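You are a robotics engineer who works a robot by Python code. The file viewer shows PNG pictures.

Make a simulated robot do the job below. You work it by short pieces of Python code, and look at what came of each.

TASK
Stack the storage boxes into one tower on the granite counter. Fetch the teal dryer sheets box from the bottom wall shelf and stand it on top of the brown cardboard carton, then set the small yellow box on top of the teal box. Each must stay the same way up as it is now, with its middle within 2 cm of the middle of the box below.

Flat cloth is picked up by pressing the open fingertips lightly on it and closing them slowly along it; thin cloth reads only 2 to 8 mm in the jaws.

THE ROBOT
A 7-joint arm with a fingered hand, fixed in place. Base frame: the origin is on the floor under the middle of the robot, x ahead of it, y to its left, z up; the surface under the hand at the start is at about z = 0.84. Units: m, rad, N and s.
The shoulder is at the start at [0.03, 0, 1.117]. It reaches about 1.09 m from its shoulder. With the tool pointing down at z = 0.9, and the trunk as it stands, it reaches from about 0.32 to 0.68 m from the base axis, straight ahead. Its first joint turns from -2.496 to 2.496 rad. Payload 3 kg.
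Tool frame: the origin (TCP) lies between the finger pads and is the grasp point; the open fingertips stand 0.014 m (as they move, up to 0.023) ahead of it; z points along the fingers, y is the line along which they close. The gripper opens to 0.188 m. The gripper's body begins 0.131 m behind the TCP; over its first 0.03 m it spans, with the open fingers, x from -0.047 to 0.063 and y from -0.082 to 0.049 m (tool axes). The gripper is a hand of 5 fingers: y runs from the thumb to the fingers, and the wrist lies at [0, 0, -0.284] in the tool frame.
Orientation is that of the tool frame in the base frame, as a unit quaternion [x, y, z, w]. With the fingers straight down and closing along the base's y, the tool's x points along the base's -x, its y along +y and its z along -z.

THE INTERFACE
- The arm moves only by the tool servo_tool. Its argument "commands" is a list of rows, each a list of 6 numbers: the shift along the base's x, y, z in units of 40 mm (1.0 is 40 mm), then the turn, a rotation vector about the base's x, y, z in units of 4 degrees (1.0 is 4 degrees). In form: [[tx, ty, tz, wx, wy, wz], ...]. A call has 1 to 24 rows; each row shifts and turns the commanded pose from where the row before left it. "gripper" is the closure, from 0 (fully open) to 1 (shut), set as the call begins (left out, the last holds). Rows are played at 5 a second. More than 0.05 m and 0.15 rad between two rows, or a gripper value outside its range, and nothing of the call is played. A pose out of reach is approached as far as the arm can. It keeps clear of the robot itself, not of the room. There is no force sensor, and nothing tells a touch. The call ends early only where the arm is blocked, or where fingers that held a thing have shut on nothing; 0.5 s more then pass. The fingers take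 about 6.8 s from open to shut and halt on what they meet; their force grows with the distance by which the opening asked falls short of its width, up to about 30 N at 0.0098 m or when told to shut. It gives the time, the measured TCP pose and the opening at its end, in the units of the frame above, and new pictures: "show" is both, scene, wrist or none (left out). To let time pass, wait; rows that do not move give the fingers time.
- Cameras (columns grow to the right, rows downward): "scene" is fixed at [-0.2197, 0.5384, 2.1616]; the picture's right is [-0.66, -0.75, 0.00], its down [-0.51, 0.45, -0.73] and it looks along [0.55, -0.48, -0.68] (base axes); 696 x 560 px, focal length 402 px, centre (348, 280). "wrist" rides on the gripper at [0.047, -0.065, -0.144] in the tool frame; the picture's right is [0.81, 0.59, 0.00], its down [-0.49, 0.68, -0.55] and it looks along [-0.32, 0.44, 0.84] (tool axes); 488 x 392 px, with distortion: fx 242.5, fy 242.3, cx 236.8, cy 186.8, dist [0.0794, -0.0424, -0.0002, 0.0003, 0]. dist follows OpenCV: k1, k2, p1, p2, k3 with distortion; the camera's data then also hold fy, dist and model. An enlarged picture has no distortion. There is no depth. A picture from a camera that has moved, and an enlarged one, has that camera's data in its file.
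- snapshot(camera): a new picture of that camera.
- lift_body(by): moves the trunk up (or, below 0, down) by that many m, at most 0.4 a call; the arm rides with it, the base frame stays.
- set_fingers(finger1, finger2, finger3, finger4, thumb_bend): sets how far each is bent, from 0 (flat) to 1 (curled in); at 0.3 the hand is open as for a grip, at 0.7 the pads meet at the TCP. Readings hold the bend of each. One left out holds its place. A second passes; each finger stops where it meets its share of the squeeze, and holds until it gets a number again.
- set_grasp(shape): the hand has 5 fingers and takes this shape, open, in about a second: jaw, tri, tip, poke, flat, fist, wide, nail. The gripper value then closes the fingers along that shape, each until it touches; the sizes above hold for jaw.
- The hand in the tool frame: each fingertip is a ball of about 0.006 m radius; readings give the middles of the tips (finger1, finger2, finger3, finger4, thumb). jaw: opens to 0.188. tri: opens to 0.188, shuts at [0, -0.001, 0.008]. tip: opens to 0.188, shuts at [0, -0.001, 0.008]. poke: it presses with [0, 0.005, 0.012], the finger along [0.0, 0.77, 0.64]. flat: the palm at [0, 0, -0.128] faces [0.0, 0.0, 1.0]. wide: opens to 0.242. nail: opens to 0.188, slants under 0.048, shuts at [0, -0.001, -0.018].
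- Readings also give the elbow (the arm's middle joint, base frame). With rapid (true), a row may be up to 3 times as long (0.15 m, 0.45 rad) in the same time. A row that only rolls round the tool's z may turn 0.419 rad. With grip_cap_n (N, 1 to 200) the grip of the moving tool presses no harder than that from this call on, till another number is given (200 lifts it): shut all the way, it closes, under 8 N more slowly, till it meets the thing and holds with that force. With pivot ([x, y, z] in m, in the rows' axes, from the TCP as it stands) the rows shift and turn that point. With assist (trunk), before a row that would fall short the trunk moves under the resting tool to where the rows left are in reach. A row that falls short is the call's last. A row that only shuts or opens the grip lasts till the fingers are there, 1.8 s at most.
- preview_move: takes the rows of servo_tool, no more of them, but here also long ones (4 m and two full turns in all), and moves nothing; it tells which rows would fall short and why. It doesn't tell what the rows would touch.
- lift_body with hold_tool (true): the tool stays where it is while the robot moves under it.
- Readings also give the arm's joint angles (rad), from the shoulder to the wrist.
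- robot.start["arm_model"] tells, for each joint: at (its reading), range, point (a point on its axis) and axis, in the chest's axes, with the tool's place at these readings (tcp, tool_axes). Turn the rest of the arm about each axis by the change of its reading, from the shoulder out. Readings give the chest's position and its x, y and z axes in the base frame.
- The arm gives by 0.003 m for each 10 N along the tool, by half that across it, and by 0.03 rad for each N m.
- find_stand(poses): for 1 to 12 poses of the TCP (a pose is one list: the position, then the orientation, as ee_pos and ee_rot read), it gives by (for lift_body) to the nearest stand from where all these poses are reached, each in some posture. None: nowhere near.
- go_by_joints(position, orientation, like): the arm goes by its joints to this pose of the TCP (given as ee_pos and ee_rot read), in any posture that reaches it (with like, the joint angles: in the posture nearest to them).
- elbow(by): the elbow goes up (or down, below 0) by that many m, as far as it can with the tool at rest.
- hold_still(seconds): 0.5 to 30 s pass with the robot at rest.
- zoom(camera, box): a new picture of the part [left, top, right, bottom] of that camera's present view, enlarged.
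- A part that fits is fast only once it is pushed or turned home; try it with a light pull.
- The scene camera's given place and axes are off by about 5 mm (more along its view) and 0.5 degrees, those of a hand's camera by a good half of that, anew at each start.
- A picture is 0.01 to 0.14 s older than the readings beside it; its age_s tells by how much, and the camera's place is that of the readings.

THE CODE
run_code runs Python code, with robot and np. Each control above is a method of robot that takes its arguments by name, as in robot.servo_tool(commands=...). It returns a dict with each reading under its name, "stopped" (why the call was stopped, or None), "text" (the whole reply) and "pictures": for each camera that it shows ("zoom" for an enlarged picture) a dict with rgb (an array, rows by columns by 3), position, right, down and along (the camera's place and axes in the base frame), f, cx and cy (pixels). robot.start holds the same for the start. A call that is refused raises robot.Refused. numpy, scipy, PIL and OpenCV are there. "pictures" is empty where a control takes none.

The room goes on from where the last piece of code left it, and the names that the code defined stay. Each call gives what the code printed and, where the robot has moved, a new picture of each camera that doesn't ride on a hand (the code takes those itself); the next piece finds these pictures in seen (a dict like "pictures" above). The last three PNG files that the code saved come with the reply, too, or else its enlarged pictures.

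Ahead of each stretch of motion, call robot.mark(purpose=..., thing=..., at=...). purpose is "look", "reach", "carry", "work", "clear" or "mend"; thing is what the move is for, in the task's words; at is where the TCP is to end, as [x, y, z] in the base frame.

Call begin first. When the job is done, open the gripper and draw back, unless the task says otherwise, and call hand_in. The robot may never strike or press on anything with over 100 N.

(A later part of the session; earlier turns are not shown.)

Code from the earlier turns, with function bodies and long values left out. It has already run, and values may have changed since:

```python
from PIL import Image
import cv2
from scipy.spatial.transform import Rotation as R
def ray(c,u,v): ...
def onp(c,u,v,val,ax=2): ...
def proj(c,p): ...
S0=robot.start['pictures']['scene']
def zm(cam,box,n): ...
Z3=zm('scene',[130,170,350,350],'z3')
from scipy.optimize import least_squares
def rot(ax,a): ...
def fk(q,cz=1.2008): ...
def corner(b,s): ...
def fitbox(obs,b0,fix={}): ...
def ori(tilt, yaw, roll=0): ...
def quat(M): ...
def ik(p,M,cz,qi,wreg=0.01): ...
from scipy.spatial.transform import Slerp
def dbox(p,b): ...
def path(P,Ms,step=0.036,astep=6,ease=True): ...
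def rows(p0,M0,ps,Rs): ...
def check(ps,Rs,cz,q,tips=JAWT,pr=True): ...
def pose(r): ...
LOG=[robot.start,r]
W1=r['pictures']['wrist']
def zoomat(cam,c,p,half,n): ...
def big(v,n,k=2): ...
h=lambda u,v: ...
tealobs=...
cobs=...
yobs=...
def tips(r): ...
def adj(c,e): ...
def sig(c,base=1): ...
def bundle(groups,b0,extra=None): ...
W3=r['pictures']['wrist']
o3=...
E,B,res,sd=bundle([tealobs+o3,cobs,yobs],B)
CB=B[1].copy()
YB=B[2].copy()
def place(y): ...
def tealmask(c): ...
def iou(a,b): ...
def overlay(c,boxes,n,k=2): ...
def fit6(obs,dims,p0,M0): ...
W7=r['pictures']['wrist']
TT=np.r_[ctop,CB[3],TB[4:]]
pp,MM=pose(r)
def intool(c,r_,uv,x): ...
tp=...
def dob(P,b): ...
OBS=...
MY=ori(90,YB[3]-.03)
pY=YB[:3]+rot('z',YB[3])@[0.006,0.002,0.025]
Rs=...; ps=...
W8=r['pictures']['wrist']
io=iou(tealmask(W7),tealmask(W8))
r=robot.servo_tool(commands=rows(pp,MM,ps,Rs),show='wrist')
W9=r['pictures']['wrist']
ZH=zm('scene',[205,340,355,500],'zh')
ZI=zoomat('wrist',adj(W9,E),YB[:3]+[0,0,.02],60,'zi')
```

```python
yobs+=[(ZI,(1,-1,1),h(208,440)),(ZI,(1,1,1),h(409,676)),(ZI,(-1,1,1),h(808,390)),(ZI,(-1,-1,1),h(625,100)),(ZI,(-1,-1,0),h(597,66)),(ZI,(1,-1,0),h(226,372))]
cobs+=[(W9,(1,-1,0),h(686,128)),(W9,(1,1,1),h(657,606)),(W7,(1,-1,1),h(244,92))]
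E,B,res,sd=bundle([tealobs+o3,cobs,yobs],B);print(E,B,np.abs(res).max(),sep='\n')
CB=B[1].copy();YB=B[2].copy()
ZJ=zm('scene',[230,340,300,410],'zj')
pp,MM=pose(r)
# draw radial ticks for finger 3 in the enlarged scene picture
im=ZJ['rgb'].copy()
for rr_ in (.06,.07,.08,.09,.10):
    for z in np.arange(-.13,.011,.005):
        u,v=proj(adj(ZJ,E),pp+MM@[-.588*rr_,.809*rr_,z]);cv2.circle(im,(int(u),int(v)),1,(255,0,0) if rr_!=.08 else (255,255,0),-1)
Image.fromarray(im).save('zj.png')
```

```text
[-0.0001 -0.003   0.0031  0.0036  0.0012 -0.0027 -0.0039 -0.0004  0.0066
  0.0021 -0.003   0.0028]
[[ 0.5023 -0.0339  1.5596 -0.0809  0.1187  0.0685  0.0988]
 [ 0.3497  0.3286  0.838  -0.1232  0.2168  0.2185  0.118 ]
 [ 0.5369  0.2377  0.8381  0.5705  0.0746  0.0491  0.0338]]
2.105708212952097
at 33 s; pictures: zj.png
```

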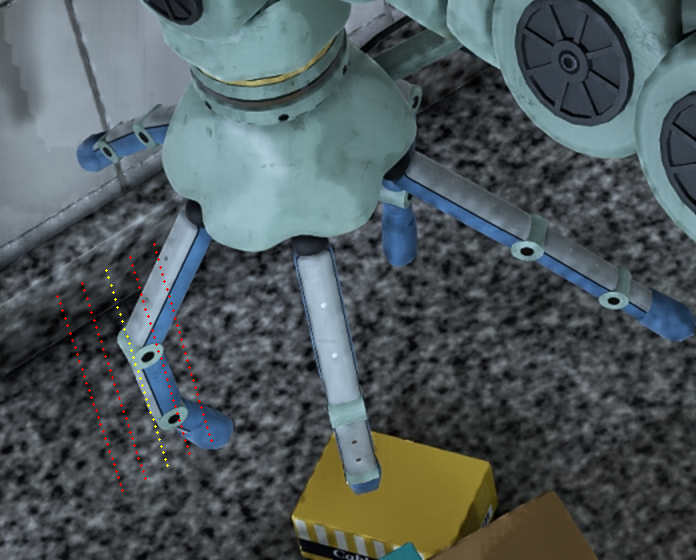

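```python
MY=ori(90,YB[3]-.015);pY=YB[:3]+rot('z',YB[3])@[0.005,0.002,0.027]
robot.mark(purpose='reach',thing='small yellow box',at=pY.tolist())
d=pY-pp
fr=np.array([[.0,.08],[.05,.26],[.25,.48],[.55,.68],[.85,.84],[1,.95],[1,1]])
ps=pp+np.c_[fr[:,0]*d[0],fr[:,0]*d[1],fr[:,1]*d[2]];Rs=Slerp([0,1],R.from_matrix([MM,MY]))(fr[:,1])
rw=rows(pp,MM,ps,Rs);t=robot.preview_move(commands=rw)['text'];print(t);assert t.startswith('every row')
kn=np.array([[.588*.085,.809*.085,-.05],[.137,-.045,-.018],[.1,-.033,-.06]])
print([dob(p+rr.apply(kn),CB).round(3) for p,rr in zip(ps,Rs)])
r=robot.servo_tool(commands=rw,gripper=0.57,show='wrist');print(pY,r['text']);LOG.append(r)
print((tips(r)-YB[:3])@rot('z',YB[3]))
W10=r['pictures']['wrist'];overlay(W10,[CB,YB],'w')
```

```text
every row is in reach
fingertips at the last pose, as now bent (base frame): [[0.448, 0.13, 0.885], [0.489, 0.263, 0.858], [0.546, 0.298, 0.858], [0.682, 0.276, 0.885], [0.571, 0.193, 0.86]]
[array([0.061, 0.078, 0.088]), array([0.042, 0.074, 0.074]), array([0.021, 0.074, 0.061]), array([0.013, 0.075, 0.055]), array([0.01 , 0.075, 0.054]), array([0.009, 0.075, 0.054]), array([0.009, 0.075, 0.054])]
[0.5401 0.242  0.8651] t: 35.0
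ee_pos: [0.5413, 0.2407, 0.8671]
ee_rot: [-0.274, 0.962, -0.002, -0.002]
gripper_width: 0.08
shape: tri
bend: [0.0, 0.53, 0.53, 0.0, 0.53]
fingertips: [[0.1382, -0.0451, -0.0173], [0.0278, 0.0377, 0.008], [-0.0266, 0.039, 0.0081], [-0.1382, -0.045, -0.0176], [0.0002, -0.0471, 0.008]]
joint angles: [-1.114, 0.4, 0.471, 0.131, -0.318, 0.429, -1.831]
elbow: [0.3659, 0.1877, 1.2769]
joints allow a turn about the tool's z of: [4.887, -1.222]
trunk travel left (down, up): [-0.155, 0.335]
chest position: [-0.0003, 0.0007, 1.1324]
chest axes: [[1.0, 0.0, 0.0], [0.0, 1.0, 0.0], [0.0, 0.0, 1.0]]
[[-0.1335 -0.0427  0.0471]
 [-0.0219  0.0383  0.021 ]
 [ 0.0325  0.0388  0.0206]
 [ 0.1429 -0.0469  0.046 ]
 [ 0.0044 -0.0469  0.0211]]
at 35 s; pictures: scene, w.png
```

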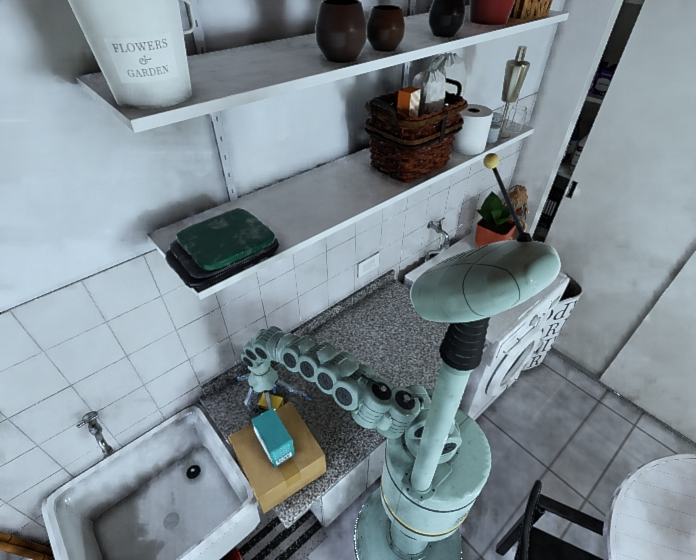

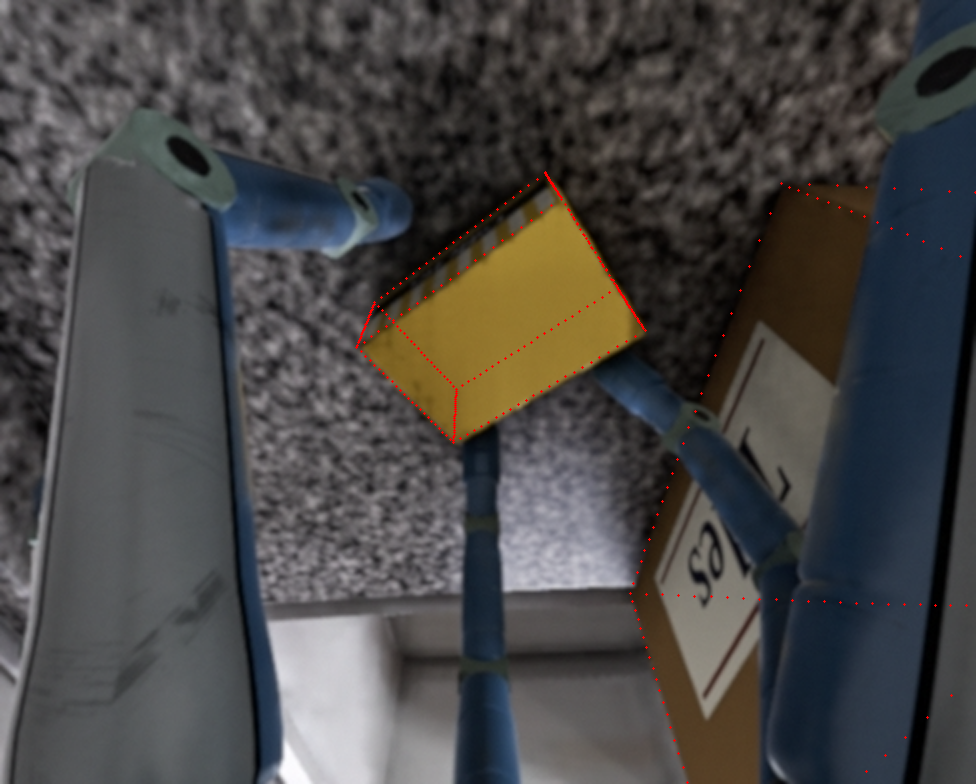

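```python
dv=rot('z',YB[3])@[-.001,0.002,-0.003]
r=robot.servo_tool(commands=[list(dv/.04/2)+[0,0,0]]*2+[[0]*6]*6,gripper=1.0,grip_cap_n=14,show='wrist');print(r['text']);LOG.append(r)
print((tips(r)-YB[:3])@rot('z',YB[3]))
W11=r['pictures']['wrist'];overlay(W11,[CB,YB],'w');r11=r
ZK=zm('scene',[235,395,315,475],'zk')
```

```text
t: 37.1
ee_pos: [0.5394, 0.2432, 0.8629]
ee_rot: [-0.276, 0.961, -0.002, -0.003]
gripper_width: 0.0503
shape: tri
bend: [0.16, 0.59, 0.59, 0.16, 0.59]
fingertips: [[0.1152, -0.037, 0.0002], [0.0189, 0.0265, 0.0076], [-0.0192, 0.0255, 0.0082], [-0.1145, -0.037, -0.0013], [-0.0006, -0.0308, 0.0078]]
joint angles: [-1.115, 0.4, 0.473, 0.134, -0.318, 0.426, -1.827]
elbow: [0.3661, 0.1935, 1.2775]
joints allow a turn about the tool's z of: [4.887, -1.222]
trunk travel left (down, up): [-0.155, 0.335]
chest position: [-0.0003, 0.0007, 1.1324]
chest axes: [[1.0, 0.0, 0.0], [0.0, 1.0, 0.0], [0.0, 0.0, 1.0]]
[[-0.1105 -0.0324  0.0255]
 [-0.0136  0.03    0.0173]
 [ 0.0245  0.0286  0.0164]
 [ 0.1192 -0.0349  0.0254]
 [ 0.0053 -0.0275  0.017 ]]
at 37 s; pictures: scene, w.png, zk.png
```

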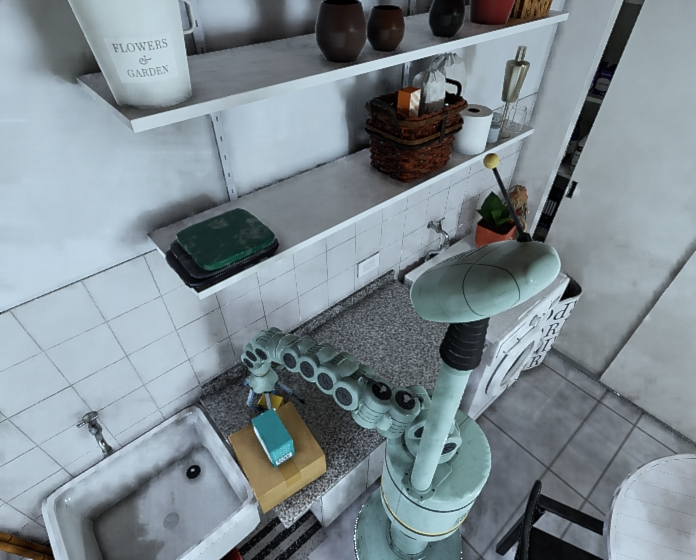

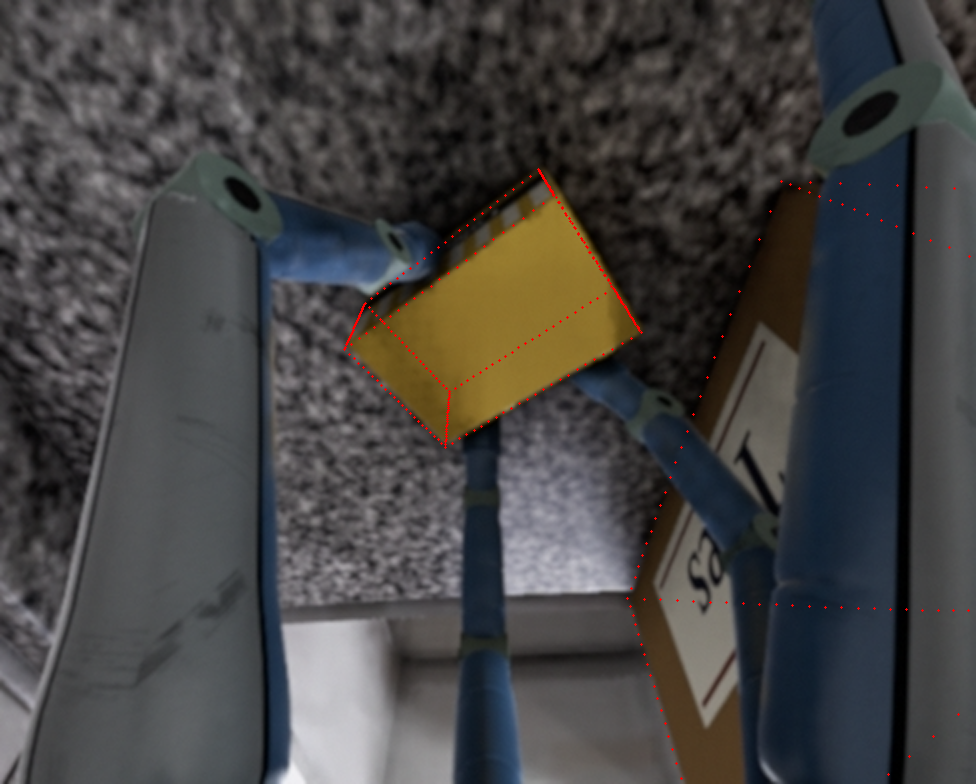

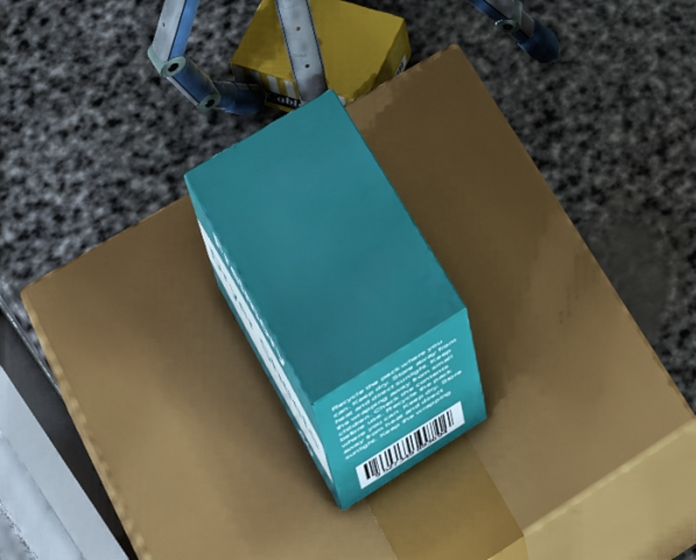

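```python
t2obs=[(ZK,(1,1,1),(184,175)),(ZK,(1,-1,1),(333,88)),(ZK,(-1,-1,1),(468,307)),(ZK,(-1,1,1),(313,402)),(ZK,(-1,1,0),(341,511)),(ZK,(-1,-1,0),(487,420)),
(W8,(-1,-1,0),h(642,34)),(W8,(-1,1,0),h(730,229)),(W8,(-1,1,1),h(653,465)),(W8,(-1,-1,1),h(490,246)),(W8,(1,1,1),h(388,455)),(W8,(1,-1,1),h(262,342))]
E,B4,res,sd=bundle([tealobs+o3,cobs,yobs,t2obs],np.vstack([B,TT]),extra=lambda B:np.r_[(B[3][4:]-B[0][4:])/.0002,(B[3][2]-B[1][2]-B[1][6])/.0003])
print(B4,np.abs(res).max());CB=B4[1].copy();YB=B4[2].copy();TT=B4[3].copy()
pp,MM=pose(r)
y11=[(W11,(1,-1,1),h(345,348)),(W11,(1,1,1),h(447,447)),(W11,(-1,1,1),h(644,333)),(W11,(-1,-1,0),h(543,170))]
yb2,rs=fitbox(y11,YB,{2:YB[2],4:YB[4],5:YB[5],6:YB[6]});print(yb2,rs)
relp=MM.T@(yb2[:3]-pp);relR=MM.T@rot('z',yb2[3])
ctop=np.array([TT[0],TT[1],TT[2]+TT[6]]);pP,MP=place(TT[3]);print(pP)
OBS['br']=([0.48,0.11,1.51],[0.76,0.14,1.54])
sl=Slerp([0,1],R.from_matrix([MM,MP]))
ps,Rs=path([pp,pp+[.003,-.002,.10],[.515,.252,1.05],[.46,.278,1.098],[.40,.307,1.11],pP+[0,0,.022]],list(sl([0,0,.12,.45,.8,1]).as_matrix()),step=.032)
check(ps,Rs,1.132,np.array(r['joint angles']),np.array(r['fingertips']))
yc=np.array([relp+relR@(np.array([a,b,0])*YB[4:]/2) for a in(-1,0,1) for b in(-1,0,1)])
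allp=np.vstack([tp[[0,1,4,5]],yc,[[.588*.08,.809*.08,-.05]]])
for p,rr in zip(ps,Rs):P=p+rr.apply(allp);print(p,dob(P,TT).min().round(3),dob(P,CB).min().round(3))
rw=rows(pp,MM,ps,Rs);print(robot.preview_move(commands=rw)['text'])
```

```text
[[ 0.5031 -0.0338  1.5588 -0.0807  0.1193  0.0688  0.0995]
 [ 0.3496  0.3289  0.8377 -0.1253  0.217   0.2184  0.1192]
 [ 0.5371  0.2378  0.8379  0.5713  0.0746  0.0491  0.0339]
 [ 0.3511  0.3293  0.9573 -0.1215  0.1193  0.0689  0.0997]] 2.2777905249017647
[0.5315 0.2375 0.8379 0.5652 0.0746 0.0491 0.0339] [ 6.5588 -1.9213  1.1405 -5.183  -5.4486 -1.0821 -2.0096  3.7934]
[0.3608 0.3287 1.082 ]
[0.54  0.243 0.873] [-1.1   0.4   0.46  0.13 -0.32  0.44 -1.83] 0.0 {'sh1': (0.218, 0.506), 'br': (0.209, 0.478), 'carton': (0.104, 0.03)}
[0.541 0.242 0.896] [-1.1   0.38  0.45  0.13 -0.34  0.45 -1.82] 0.0 {'sh1': (0.205, 0.484), 'br': (0.192, 0.456), 'carton': (0.125, 0.031)}
[0.542 0.241 0.925] [-1.08  0.36  0.44  0.12 -0.37  0.47 -1.81] 0.0 {'sh1': (0.183, 0.454), 'br': (0.171, 0.426), 'carton': (0.152, 0.032)}
[0.542 0.241 0.954] [-1.07  0.35  0.42  0.12 -0.39  0.5  -1.8 ] 0.0 {'sh1': (0.161, 0.425), 'br': (0.151, 0.397), 'carton': (0.18, 0.032)}
[0.54  0.242 0.983] [-1.06  0.34  0.4   0.11 -0.4   0.52 -1.77] 0.0 {'sh1': (0.138, 0.396), 'br': (0.128, 0.368), 'carton': (0.207, 0.034)}
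[0.532 0.245 1.013] [-1.06  0.32  0.39  0.11 -0.43  0.54 -1.72] 0.0 {'sh1': (0.111, 0.366), 'br': (0.105, 0.338), 'carton': (0.234, 0.047)}
[0.52 0.25 1.04] [-1.08  0.29  0.39  0.11 -0.46  0.56 -1.67] 0.0 {'sh1': (0.086, 0.339), 'br': (0.089, 0.311), 'carton': (0.243, 0.067)}
[0.506 0.256 1.063] [-1.11  0.27  0.38  0.11 -0.5   0.57 -1.57] 0.0 {'sh1': (0.066, 0.317), 'br': (0.08, 0.289), 'carton': (0.243, 0.087)}
[0.485 0.266 1.084] [-1.17  0.25  0.39  0.12 -0.55  0.58 -1.42] 0.0 {'sh1': (0.052, 0.296), 'br': (0.08, 0.271), 'carton': (0.243, 0.108)}
[0.461 0.277 1.097] [-1.23  0.22  0.4   0.14 -0.61  0.58 -1.26] 0.0 {'sh1': (0.049, 0.283), 'br': (0.089, 0.264), 'carton': (0.243, 0.121)}
[0.438 0.288 1.105] [-1.28  0.19  0.4   0.16 -0.66  0.57 -1.07] 0.0 {'sh1': (0.054, 0.282), 'br': (0.102, 0.27), 'carton': (0.243, 0.128)}
[0.414 0.3   1.109] [-1.32  0.17  0.41  0.19 -0.7   0.57 -0.88] 0.0 {'sh1': (0.059, 0.281), 'br': (0.118, 0.282), 'carton': (0.243, 0.133)}
[0.389 0.313 1.109] [-1.35  0.15  0.41  0.21 -0.72  0.56 -0.7 ] 0.0 {'sh1': (0.071, 0.281), 'br': (0.136, 0.303), 'carton': (0.243, 0.133)}
[0.37  0.323 1.106] [-1.38  0.14  0.41  0.23 -0.74  0.55 -0.55] 0.0 {'sh1': (0.084, 0.285), 'br': (0.151, 0.317), 'carton': (0.243, 0.13)}
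[0.361 0.329 1.104] [-1.39  0.13  0.41  0.24 -0.74  0.54 -0.49] 0.0 {'sh1': (0.092, 0.289), 'br': (0.159, 0.323), 'carton': (0.243, 0.128)}
[0.5402 0.2426 0.8734] 0.071 0.014
[0.5415 0.2418 0.8958] 0.064 0.016
[0.5422 0.2413 0.9253] 0.064 0.025
[0.5424 0.2412 0.9542] 0.064 0.042
[0.5404 0.2419 0.9833] 0.063 0.04
[0.5322 0.2451 1.0129] 0.055 0.044
[0.5204 0.2498 1.04  ] 0.054 0.061
[0.5062 0.2559 1.0627] 0.056 0.081
[0.4849 0.266  1.0836] 0.031 0.102
[0.4615 0.2773 1.0975] 0.016 0.116
[0.4383 0.2882 1.1046] 0.023 0.123
[0.414  0.3    1.1092] 0.027 0.127
[0.3891 0.3128 1.1095] 0.027 0.128
[0.3699 0.3235 1.1063] 0.024 0.124
[0.3608 0.3287 1.104 ] 0.022 0.122
every row is in reach
fingertips at the last pose, as now bent (base frame): [[0.242, 0.306, 1.105], [0.345, 0.356, 1.097], [0.383, 0.351, 1.096], [0.469, 0.276, 1.105], [0.356, 0.297, 1.096]]
at 37 s; pictures: scene
```

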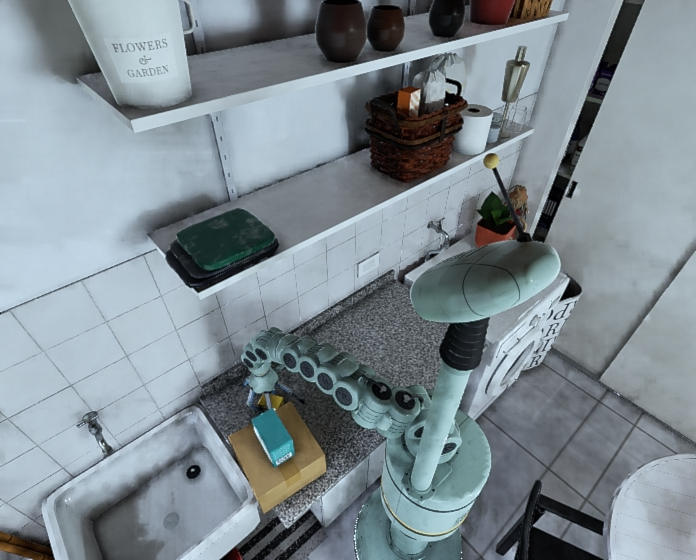

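```python
yb2,rs=fitbox([(adj(c,E),s,uv) for c,s,uv in y11],YB,{2:YB[2],4:YB[4],5:YB[5],6:YB[6]});print(yb2,rs)
assert np.linalg.norm(yb2[:2]-YB[:2])<.003
relp=MM.T@(yb2[:3]-pp);relR=MM.T@rot('z',yb2[3]);pP,MP=place(TT[3]);print(pP)
sl=Slerp([0,1],R.from_matrix([MM,MP]))
ps,Rs=path([pp,pp+[.003,-.002,.10],[.518,.25,1.055],[.46,.274,1.105],[.40,.304,1.112],pP+[0,0,.022]],list(sl([0,0,.1,.4,.78,1]).as_matrix()),step=.031)
rw=rows(pp,MM,ps,Rs);t=robot.preview_move(commands=rw)['text'];assert t.startswith('every row')
print(min(dob(p+rr.apply(allp),TT).min() for p,rr in zip(ps,Rs)))
robot.mark(purpose='carry',thing='small yellow box',at=pP.tolist())
r=robot.servo_tool(commands=rw,show='wrist');print(r['text']);LOG.append(r)
pp,MM=pose(r);W12=r['pictures']['wrist']
YH=np.r_[pp+MM@relp,TT[3],YB[4:]]
overlay(W12,[TT,YH],'w')
ZL=zm('wrist',[130,60,370,260],'zl');big(ZL,'zl')
ZM=zm('scene',[225,385,325,485],'zm');overlay(ZM,[TT,YH],'zm',1)
```

```text
[0.5365 0.2376 0.8379 0.5619 0.0746 0.0491 0.0339] [ 1.2664 -0.0242 -0.4498 -0.4288 -0.3257  0.3452 -0.5624 -0.2701]
[0.3569 0.3318 1.082 ]
0.022000000000000006
t: 40.9
ee_pos: [0.3564, 0.3316, 1.1042]
ee_rot: [0.062, 0.998, -0.002, -0.004]
gripper_width: 0.0507
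shape: tri
bend: [0.25, 0.6, 0.6, 0.25, 0.59]
fingertips: [[0.1025, -0.0339, 0.0052], [0.0178, 0.0248, 0.0078], [-0.0186, 0.0248, 0.0076], [-0.1023, -0.033, 0.0052], [0.0006, -0.0319, 0.0081]]
joint angles: [-1.292, 0.141, 0.351, 0.26, -0.627, 0.527, -0.487]
elbow: [0.2426, 0.1663, 1.4718]
joints allow a turn about the tool's z of: [3.665, -2.443]
trunk travel left (down, up): [-0.155, 0.335]
chest position: [-0.0002, 0.0008, 1.1324]
chest axes: [[1.0, 0.0, -0.0001], [0.0, 1.0, -0.0001], [0.0001, 0.0001, 1.0]]
at 41 s; pictures: scene, w.png, zl.png, zm.png
```

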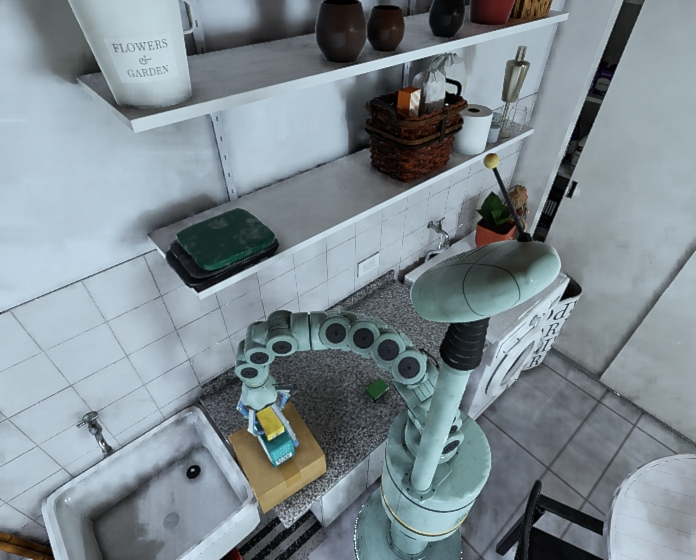

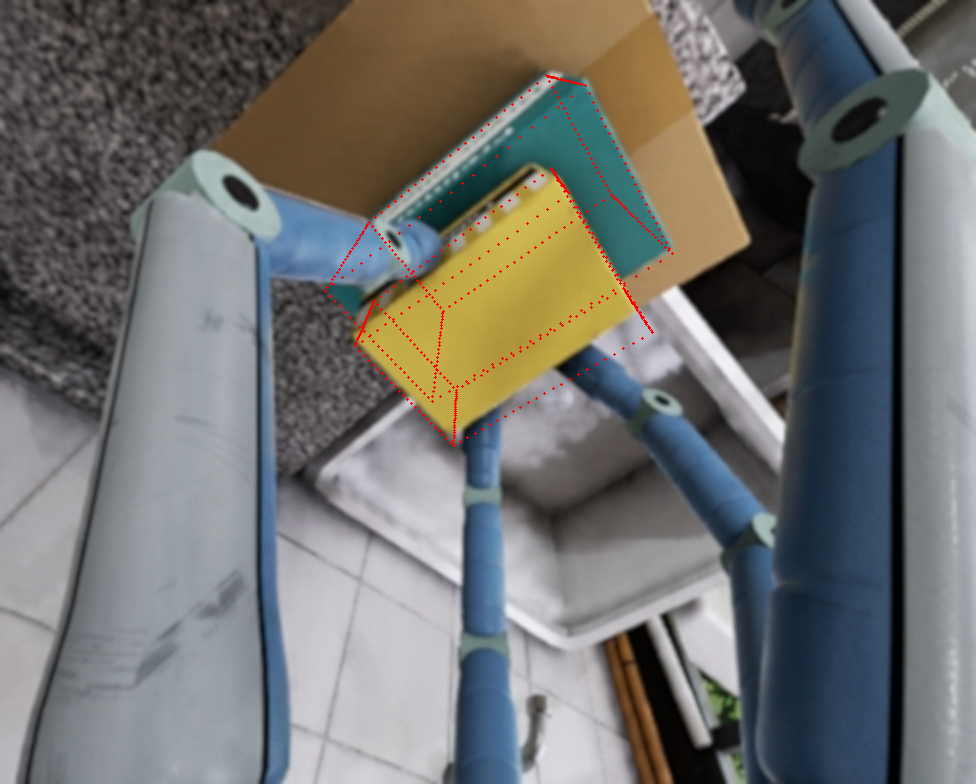

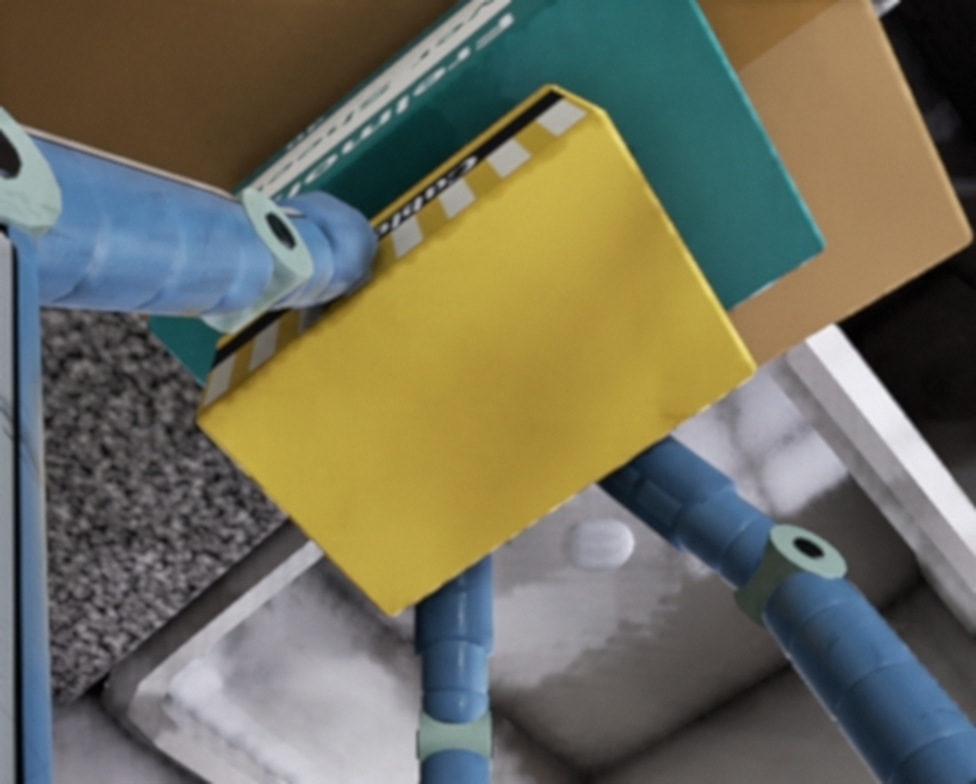

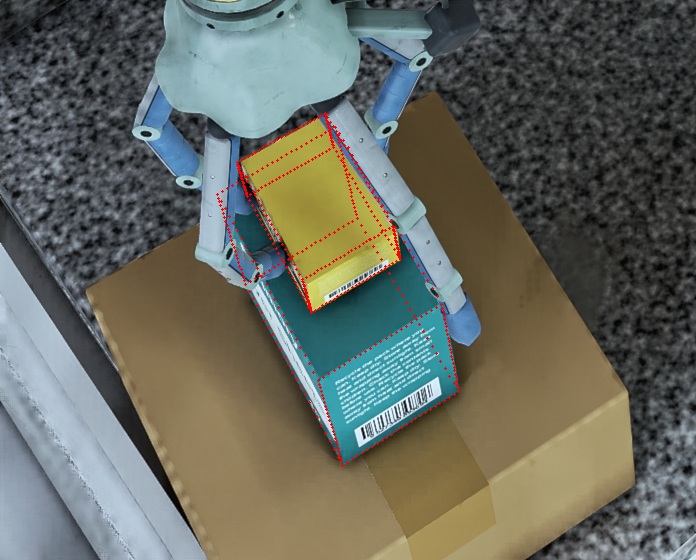

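```python
for rr_,c in ((r11,W11),(r,W12),(r,ZL),(LOG[4],W3),(LOG[1],W1)):
    p_,M_=pose(rr_);print(M_.T@(c['position']-p_),M_.T@c['along'],M_.T@c['right'])
yh=[(ZL,(1,-1,1),h(195,419)),(ZL,(1,1,1),h(390,619)),(ZL,(-1,1,1),h(758,370)),(ZL,(-1,-1,1),h(603,109)),(ZL,(-1,-1,0),h(551,82)),(ZL,(1,-1,0),h(217,340))]
yhs=[(ZM,(1,1,1),(240,162)),(ZM,(-1,1,0),(311,313)),(ZM,(-1,-1,0),(401,260))]
print(fit6(yh,YB[4:],YH[:3],rot('z',YH[3]))[2:]);print(fit6(yh+yhs,YB[4:],YH[:3],rot('z',YH[3]))[2:])
for s,uv in (((-1,1,1),(826,247)),((1,-1,1),(146,322))):print(2*proj(adj(ZL,E),corner(TT,s)),uv)
print(2*proj(adj(ZL,E),corner(CB,(-1,1,1))),(973,237))
ZN=zm('scene',[245,397,305,457],'zn')
print([proj(adj(ZN,E),corner(YH,s)) for s in [(1,1,1),(1,-1,1),(-1,-1,1),(-1,1,1),(-1,1,0),(-1,-1,0)]])
```

```text
[ 0.0486 -0.0644 -0.1433] [-0.3217  0.4401  0.8383] [0.8083 0.5887 0.0012]
[ 0.0463 -0.0658 -0.1434] [-0.3216  0.4406  0.8382] [0.8097 0.587  0.0021]
[ 0.0463 -0.0658 -0.1434] [-0.3216  0.4406  0.8382] [0.8097 0.587  0.0021]
[ 0.0472 -0.065  -0.1445] [-0.32    0.4403  0.8389] [0.8091 0.5876 0.0002]
[ 0.0487 -0.0639 -0.1448] [-0.3197  0.4415  0.8384] [0.8109 0.5852 0.001 ]
(array([ 0.0035, -0.0037, -0.0065, -0.0279, -0.1174, -0.0081]), array([ 0.1846, -0.0299, -0.473 , -1.1643,  0.2431,  0.3506,  0.0075,
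       -0.1832,  0.3473, -0.2563, -0.3984,  1.3751]))
(array([ 0.0037, -0.0035, -0.0067, -0.0246, -0.1219, -0.0099]), array([ 0.4286, -0.2394, -0.5289, -0.9672,  0.0175,  0.5607,  0.0696,
        0.0657,  0.3325,  0.5793, -0.2495,  1.7078,  1.785 ,  0.1519,
        2.209 , -0.0268,  1.1207,  0.3179]))
[825.948  260.4824] (826, 247)
[145.8204 332.0518] (146, 322)
[969.7613 249.0802] (973, 237)
[array([163.2689, 159.0423]), array([310.0497,  76.4455]), array([422.9398, 265.019 ]), array([272.1884, 354.5817]), array([287.3852, 408.9441]), array([434.8195, 320.2078])]
at 41 s; pictures: zn.png
```

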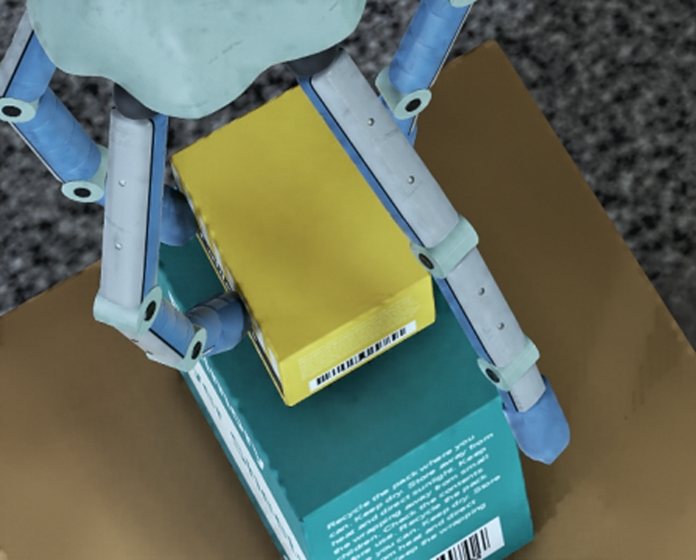

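```python
known=[(ZL,corner(TT,(-1,1,1)),h(826,247)),(ZL,corner(TT,(1,-1,1)),h(146,322)),(ZL,corner(CB,(-1,1,1)),h(973,237))]
def sh(c,t):d=dict(c);d['position']=c['position']+t;return d
f=lambda t:np.r_[np.concatenate([(proj(adj(sh(c,t),E),p)-uv)/sig(c) for c,p,uv in known]),t/.0012]
x=least_squares(f,np.zeros(3));print(x.x,x.fun);tc=x.x
yh2=[(sh(c,tc),s,uv) for c,s,uv in yh]
yhs=[(ZN,(1,1,1),(169,158)),(ZN,(-1,1,1),(280,360)),(ZN,(-1,1,0),(288,407)),(ZN,(-1,-1,0),(436,320))]
print(fit6(yh2,YB[4:],YH[:3],rot('z',YH[3]))[2:])
pb,Mb,x,fn=fit6(yh2+yhs,YB[4:],YH[:3],rot('z',YH[3]));print(pb,x,fn.round(1))
print('tips on box',(tips(r)-pb)@Mb)
relp=MM.T@(pb-pp);relR=MM.T@Mb;pP,MP=place(TT[3]);print(pP,np.degrees(R.from_matrix(MP@MM.T).as_rotvec()))
P=pP+np.vstack([r['fingertips'],tp])@MP.T;print(dob(P,TT),(P-ctop)@rot('z',TT[3]))
d=pP-pp
fr=np.array([[.3,.15],[.7,.42],[1,.7],[1,.9],[1,1.03]])
ps=pp+np.c_[fr[:,0]*d[0],fr[:,0]*d[1],fr[:,1]*d[2]];Rs=Slerp([0,1],R.from_matrix([MM,MP]))(fr[:,0])
check(ps,Rs,1.132,np.array(r['joint angles']),np.array(r['fingertips']))
rw=rows(pp,MM,ps,Rs);print(robot.preview_move(commands=rw)['text'])
```

```text
[0.0017 0.0016 0.0008] [ 0.8367  0.3691 -0.2751 -0.9902 -0.9201  1.8797  1.3841  1.3461  0.6502]
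(array([ 0.0052, -0.0021, -0.0057, -0.0279, -0.1174, -0.0081]), array([ 0.1846, -0.0299, -0.473 , -1.1643,  0.2431,  0.3506,  0.0075,
       -0.1832,  0.3473, -0.2563, -0.3984,  1.3751]))
[0.3556 0.3269 1.0738] [ 0.005  -0.0021 -0.0055 -0.026  -0.1124 -0.0059] [-0.2  0.  -0.6 -1.1  0.5  0.4 -0.4 -0.5  0.5 -0.7 -0.3  1.3 -0.8 -0.4
 -0.9  1.5 -0.2  0.  -0.7 -0.3]
tips on box [[-0.0985 -0.0299  0.0374]
 [-0.015   0.0292  0.0249]
 [ 0.0212  0.0293  0.0206]
 [ 0.1047 -0.0282  0.0123]
 [ 0.0022 -0.0275  0.022 ]]
[0.3553 0.3332 1.0873] [1.4881 6.4419 0.3367]
[0.0539 0.0249 0.0206 0.0467 0.022  0.0956 0.0688 0.0323 0.0259 0.0882
 0.0465 0.029 ] [[-0.0985 -0.0299  0.0374]
 [-0.015   0.0292  0.0249]
 [ 0.0212  0.0293  0.0206]
 [ 0.1047 -0.0282  0.0123]
 [ 0.0022 -0.0275  0.022 ]
 [-0.1299 -0.0413  0.0645]
 [-0.1123 -0.0341  0.0443]
 [-0.0322  0.0523  0.027 ]
 [ 0.0373  0.0526  0.0184]
 [ 0.142  -0.0402  0.031 ]
 [ 0.1044 -0.0282  0.0126]
 [ 0.0029 -0.0535  0.0219]]
[0.356 0.332 1.102] [-1.29  0.15  0.36  0.25 -0.59  0.54 -0.53] 0.0 {'sh1': (0.089, 0.293), 'br': (0.156, 0.328), 'carton': (0.243, 0.124)}
[0.356 0.333 1.097] [-1.28  0.16  0.36  0.23 -0.55  0.55 -0.58] 0.0 {'sh1': (0.084, 0.299), 'br': (0.147, 0.332), 'carton': (0.243, 0.115)}
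[0.355 0.333 1.092] [-1.27  0.17  0.37  0.22 -0.52  0.55 -0.62] 0.0 {'sh1': (0.082, 0.306), 'br': (0.141, 0.332), 'carton': (0.243, 0.106)}
[0.355 0.333 1.089] [-1.27  0.17  0.37  0.22 -0.53  0.55 -0.61] 0.0 {'sh1': (0.084, 0.309), 'br': (0.142, 0.334), 'carton': (0.243, 0.103)}
[0.355 0.333 1.087] [-1.27  0.17  0.37  0.23 -0.53  0.55 -0.61] 0.0 {'sh1': (0.085, 0.311), 'br': (0.142, 0.336), 'carton': (0.243, 0.101)}
every row is in reach
fingertips at the last pose, as now bent (base frame): [[0.249, 0.311, 1.094], [0.34, 0.36, 1.082], [0.375, 0.356, 1.078], [0.451, 0.288, 1.07], [0.351, 0.301, 1.079]]
at 41 s; pictures: scene
```

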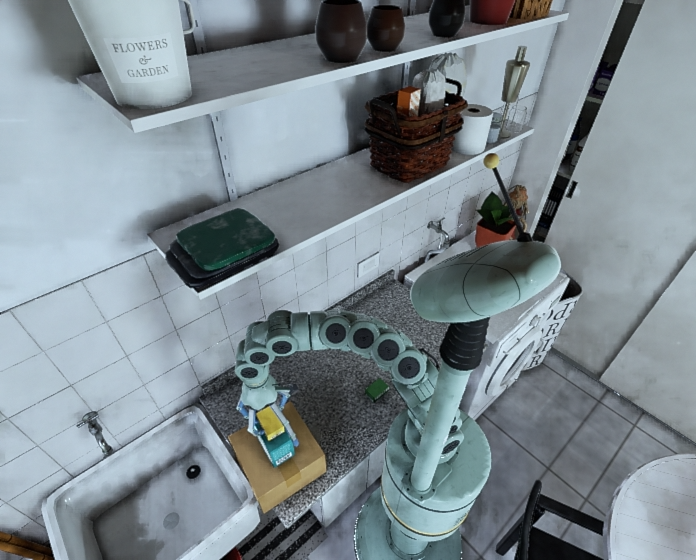

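```python
robot.mark(purpose='carry',thing='small yellow box',at=pP.tolist())
r=robot.servo_tool(commands=rw,show='wrist');print(pP,r['text']);LOG.append(r)
pp,MM=pose(r);W13=r['pictures']['wrist'];YT=np.r_[ctop,TT[3],YB[4:]]
ZO=zm('wrist',[130,40,400,260],'zo');big(ZO,'zo')
ZP=zm('scene',[245,397,305,457],'zp');overlay(ZP,[TT,YT],'zp2',1)
```

```text
[0.3553 0.3332 1.0873] t: 42.4
ee_pos: [0.3562, 0.3327, 1.0881]
ee_rot: [0.061, 0.996, 0.006, -0.058]
gripper_width: 0.0508
shape: tri
bend: [0.25, 0.6, 0.6, 0.25, 0.59]
fingertips: [[0.1025, -0.0339, 0.0052], [0.0178, 0.0248, 0.0078], [-0.0186, 0.0248, 0.0076], [-0.1023, -0.033, 0.0052], [0.0006, -0.0319, 0.0081]]
joint angles: [-1.311, 0.166, 0.394, 0.223, -0.576, 0.55, -0.595]
elbow: [0.2629, 0.176, 1.4502]
joints allow a turn about the tool's z of: [3.491, -2.269]
trunk travel left (down, up): [-0.155, 0.335]
chest position: [-0.0003, 0.0007, 1.1324]
chest axes: [[1.0, 0.0, 0.0], [0.0, 1.0, 0.0], [0.0, 0.0, 1.0]]
at 42 s; pictures: scene, zo.png, zp.png, zp2.png
```

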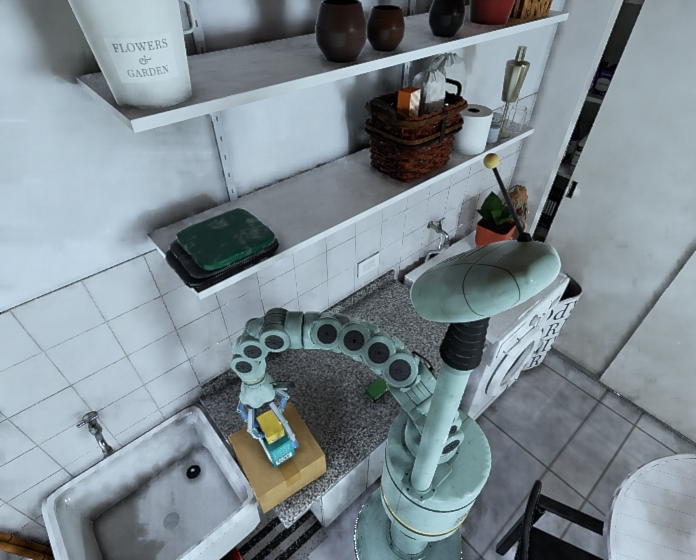

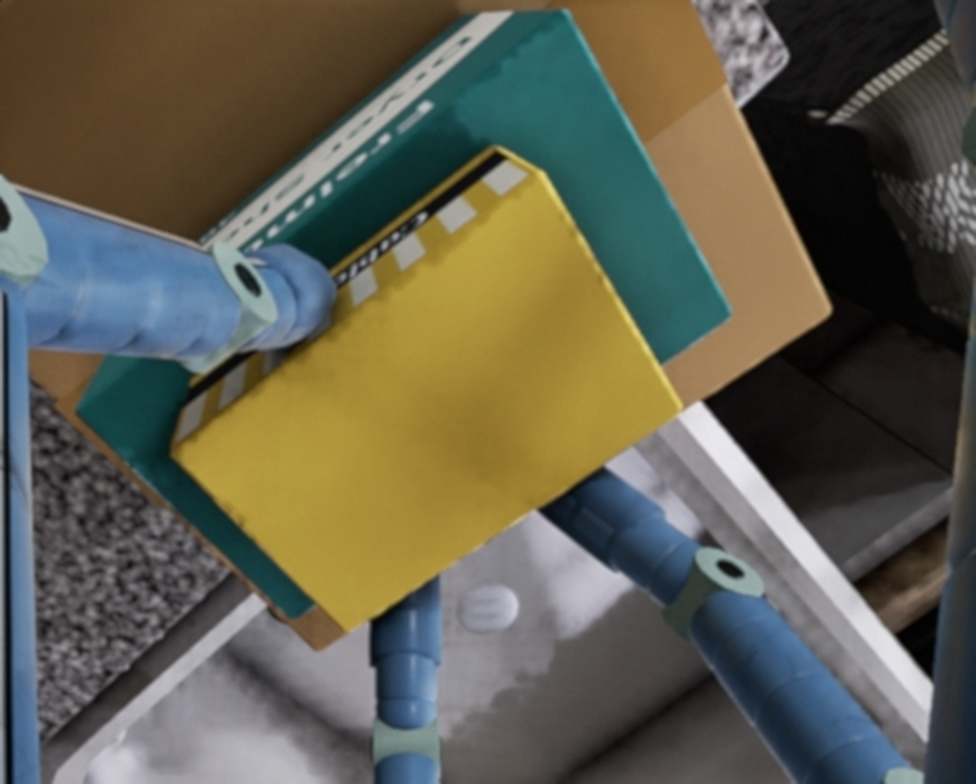

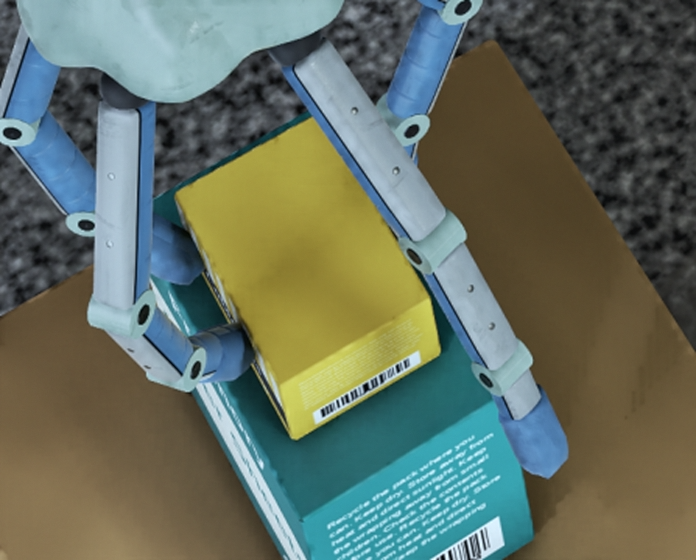

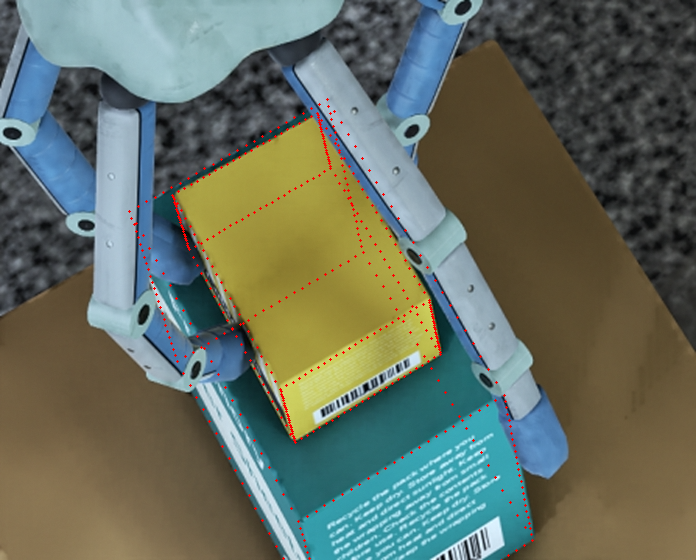

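```python
pe=np.array([.315,.215,1.20])
ps,Rs=path([pp,pp+[-.002,0,.04],[.338,.30,1.175],pe],[MM,ori(94,-.12),ori(87,-.03),ori(82,.15)],step=.03)
check(ps,Rs,1.132,np.array(r['joint angles']),tp)
cl=[dob(p+rr.apply(tp),YT).min().round(3) for p,rr in zip(ps,Rs)];print(cl)
rw=rows(pp,MM,ps,Rs);t=robot.preview_move(commands=rw)['text'];assert t.startswith('every row') and min(cl)>.015
robot.mark(purpose='clear',thing='small yellow box',at=pe.tolist())
r=robot.servo_tool(commands=[[0]*6],gripper=0.55);print(r['gripper_width'],r['bend'],r['stopped'])
if r['gripper_width']>.078:
    r=robot.servo_tool(commands=rw,gripper=0.0,show='wrist');print(r['text']);LOG.append(r)
    W14=r['pictures']['wrist'];big(W14,'w')
    ZQ=zm('scene',[245,397,315,472],'zq')
    ZR=zm('scene',[215,380,355,520],'zr');overlay(ZR,[CB,TT,YT],'zr',1)
```

```text
[0.356 0.333 1.098] [-1.31  0.17  0.38  0.22 -0.57  0.56 -0.6 ] 0.0 {'sh1': (0.08, 0.299), 'br': (0.144, 0.329), 'carton': (0.243, 0.114)}
[0.355 0.333 1.118] [-1.32  0.16  0.36  0.21 -0.56  0.57 -0.59] 0.0 {'sh1': (0.071, 0.278), 'br': (0.148, 0.315), 'carton': (0.243, 0.137)}
[0.352 0.329 1.142] [-1.33  0.14  0.34  0.21 -0.59  0.58 -0.58] 0.0 {'sh1': (0.07, 0.253), 'br': (0.157, 0.296), 'carton': (0.243, 0.165)}
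[0.343 0.313 1.165] [-1.32  0.1   0.33  0.24 -0.64  0.58 -0.55] 0.0 {'sh1': (0.084, 0.232), 'br': (0.167, 0.273), 'carton': (0.243, 0.188)}
[0.336 0.293 1.179] [-1.31  0.07  0.32  0.28 -0.68  0.57 -0.53] 0.0 {'sh1': (0.099, 0.221), 'br': (0.171, 0.257), 'carton': (0.243, 0.201)}
[0.329 0.272 1.189] [-1.29  0.03  0.32  0.31 -0.72  0.57 -0.54] 0.0 {'sh1': (0.107, 0.214), 'br': (0.171, 0.243), 'carton': (0.243, 0.21)}
[0.322 0.247 1.197] [-1.25 -0.    0.32  0.34 -0.75  0.56 -0.56] 0.0 {'sh1': (0.117, 0.21), 'br': (0.168, 0.23), 'carton': (0.243, 0.216)}
[0.317 0.226 1.2  ] [-1.22 -0.03  0.32  0.36 -0.77  0.56 -0.58] 0.0 {'sh1': (0.126, 0.211), 'br': (0.167, 0.223), 'carton': (0.243, 0.219)}
[0.315 0.215 1.2  ] [-1.2  -0.04  0.33  0.37 -0.78  0.56 -0.59] 0.0 {'sh1': (0.13, 0.212), 'br': (0.167, 0.221), 'carton': (0.243, 0.219)}
[np.float64(0.028), np.float64(0.032), np.float64(0.049), np.float64(0.066), np.float64(0.079), np.float64(0.089), np.float64(0.099), np.float64(0.109), np.float64(0.112)]
0.0838 [0.0, 0.52, 0.52, 0.0, 0.52] None
t: 46.3
ee_pos: [0.3151, 0.2148, 1.1993]
ee_rot: [-0.075, 0.995, 0.007, 0.071]
gripper_width: 0.1879
shape: tri
bend: [0.0, 0.3, 0.3, 0.0, 0.3]
fingertips: [[0.1375, -0.0453, -0.0184], [0.0591, 0.081, 0.008], [-0.0592, 0.0805, 0.0079], [-0.1377, -0.0454, -0.0177], [0.0001, -0.1, 0.0082]]
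joint angles: [-1.199, -0.044, 0.333, 0.379, -0.791, 0.555, -0.574]
elbow: [0.1847, 0.0199, 1.5307]
joints allow a turn about the tool's z of: [3.665, -2.618]
trunk travel left (down, up): [-0.155, 0.335]
chest position: [-0.0001, 0.0008, 1.1323]
chest axes: [[1.0, 0.0, -0.0001], [0.0, 1.0, -0.0001], [0.0001, 0.0001, 1.0]]
at 46 s; pictures: scene, w.png, zq.png, zr.png
```

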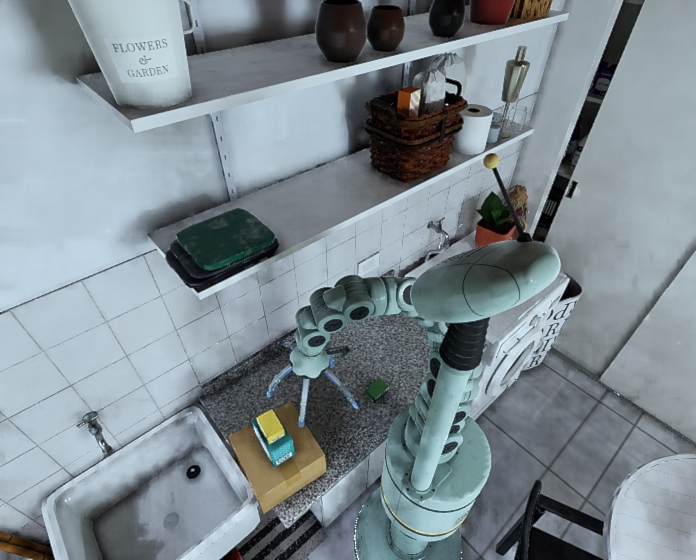

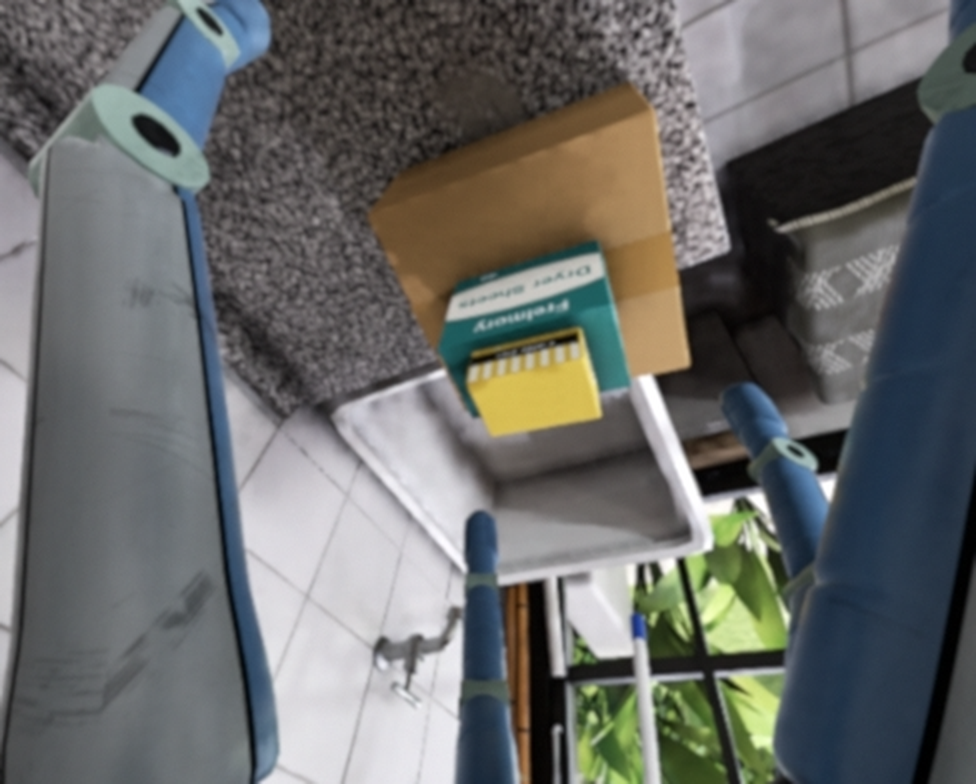

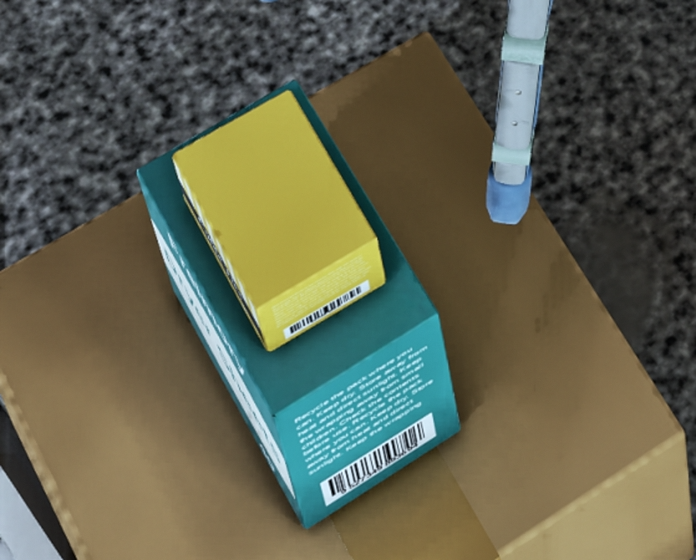

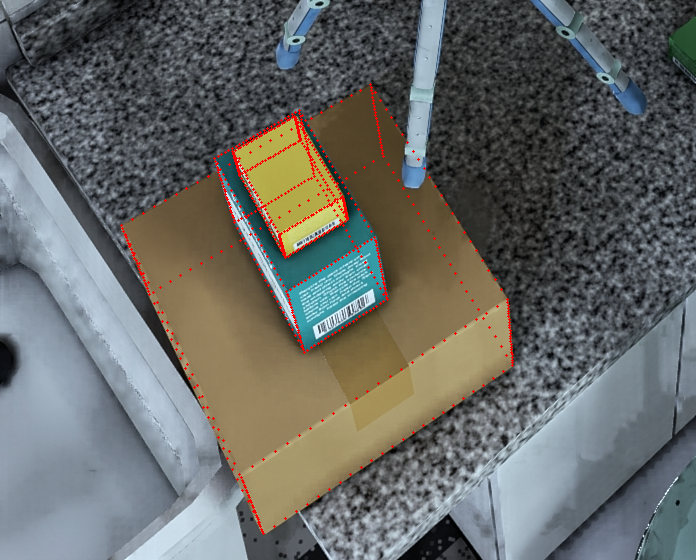

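```python
A=lambda o:[(adj(c,E),s,uv) for c,s,uv in o]
fy=[(ZQ,(1,1,1),(171,155)),(ZQ,(1,-1,1),(291,90)),(ZQ,(-1,-1,1),(378,236)),(ZQ,(-1,1,0),(269,352)),(ZQ,(-1,-1,0),(385,281)),(W14,(1,1,1),h(492,436)),(W14,(-1,1,1),h(602,417)),(W14,(-1,-1,0),h(581,326))]
ft=[(ZQ,(1,1,1),(136,168)),(ZQ,(1,-1,1),(295,78)),(ZQ,(-1,-1,1),(439,312)),(ZQ,(-1,1,0),(304,529)),(ZQ,(-1,-1,0),(459,432)),(W14,(-1,1,1),h(631,386)),(W14,(-1,-1,0),h(597,240))]
fc=[(ZR,s,uv) for c,s,uv in cobs[:6]]+[(W14,(-1,1,1),h(691,366)),(W14,(1,-1,1),h(368,213)),(W14,(-1,-1,1),h(655,109))]
F=[fitbox(A(o),b,{2:b[2],4:b[4],5:b[5],6:b[6]}) for o,b in ((fc,CB),(ft,TT),(fy,YT))]
for b,rs in F:print(b,np.abs(rs).max())
print('teal-carton',np.linalg.norm(F[1][0][:2]-F[0][0][:2]),'yellow-teal',np.linalg.norm(F[2][0][:2]-F[1][0][:2]))
Image.fromarray(np.hstack([S0['rgb'],seen['scene']['rgb']])).save('cmp.png')
```

```text
[ 0.3465  0.3281  0.8377 -0.1254  0.217   0.2184  0.1192] 1.3705367481595194
[ 0.3498  0.3284  0.9573 -0.1119  0.1193  0.0689  0.0997] 0.8749658576368036
[ 0.3484  0.3286  1.057  -0.1265  0.0746  0.0491  0.0339] 1.222189569001648
teal-carton 0.0033224349034452543 yellow-teal 0.0014508753973547144
at 46 s; pictures: cmp.png
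```

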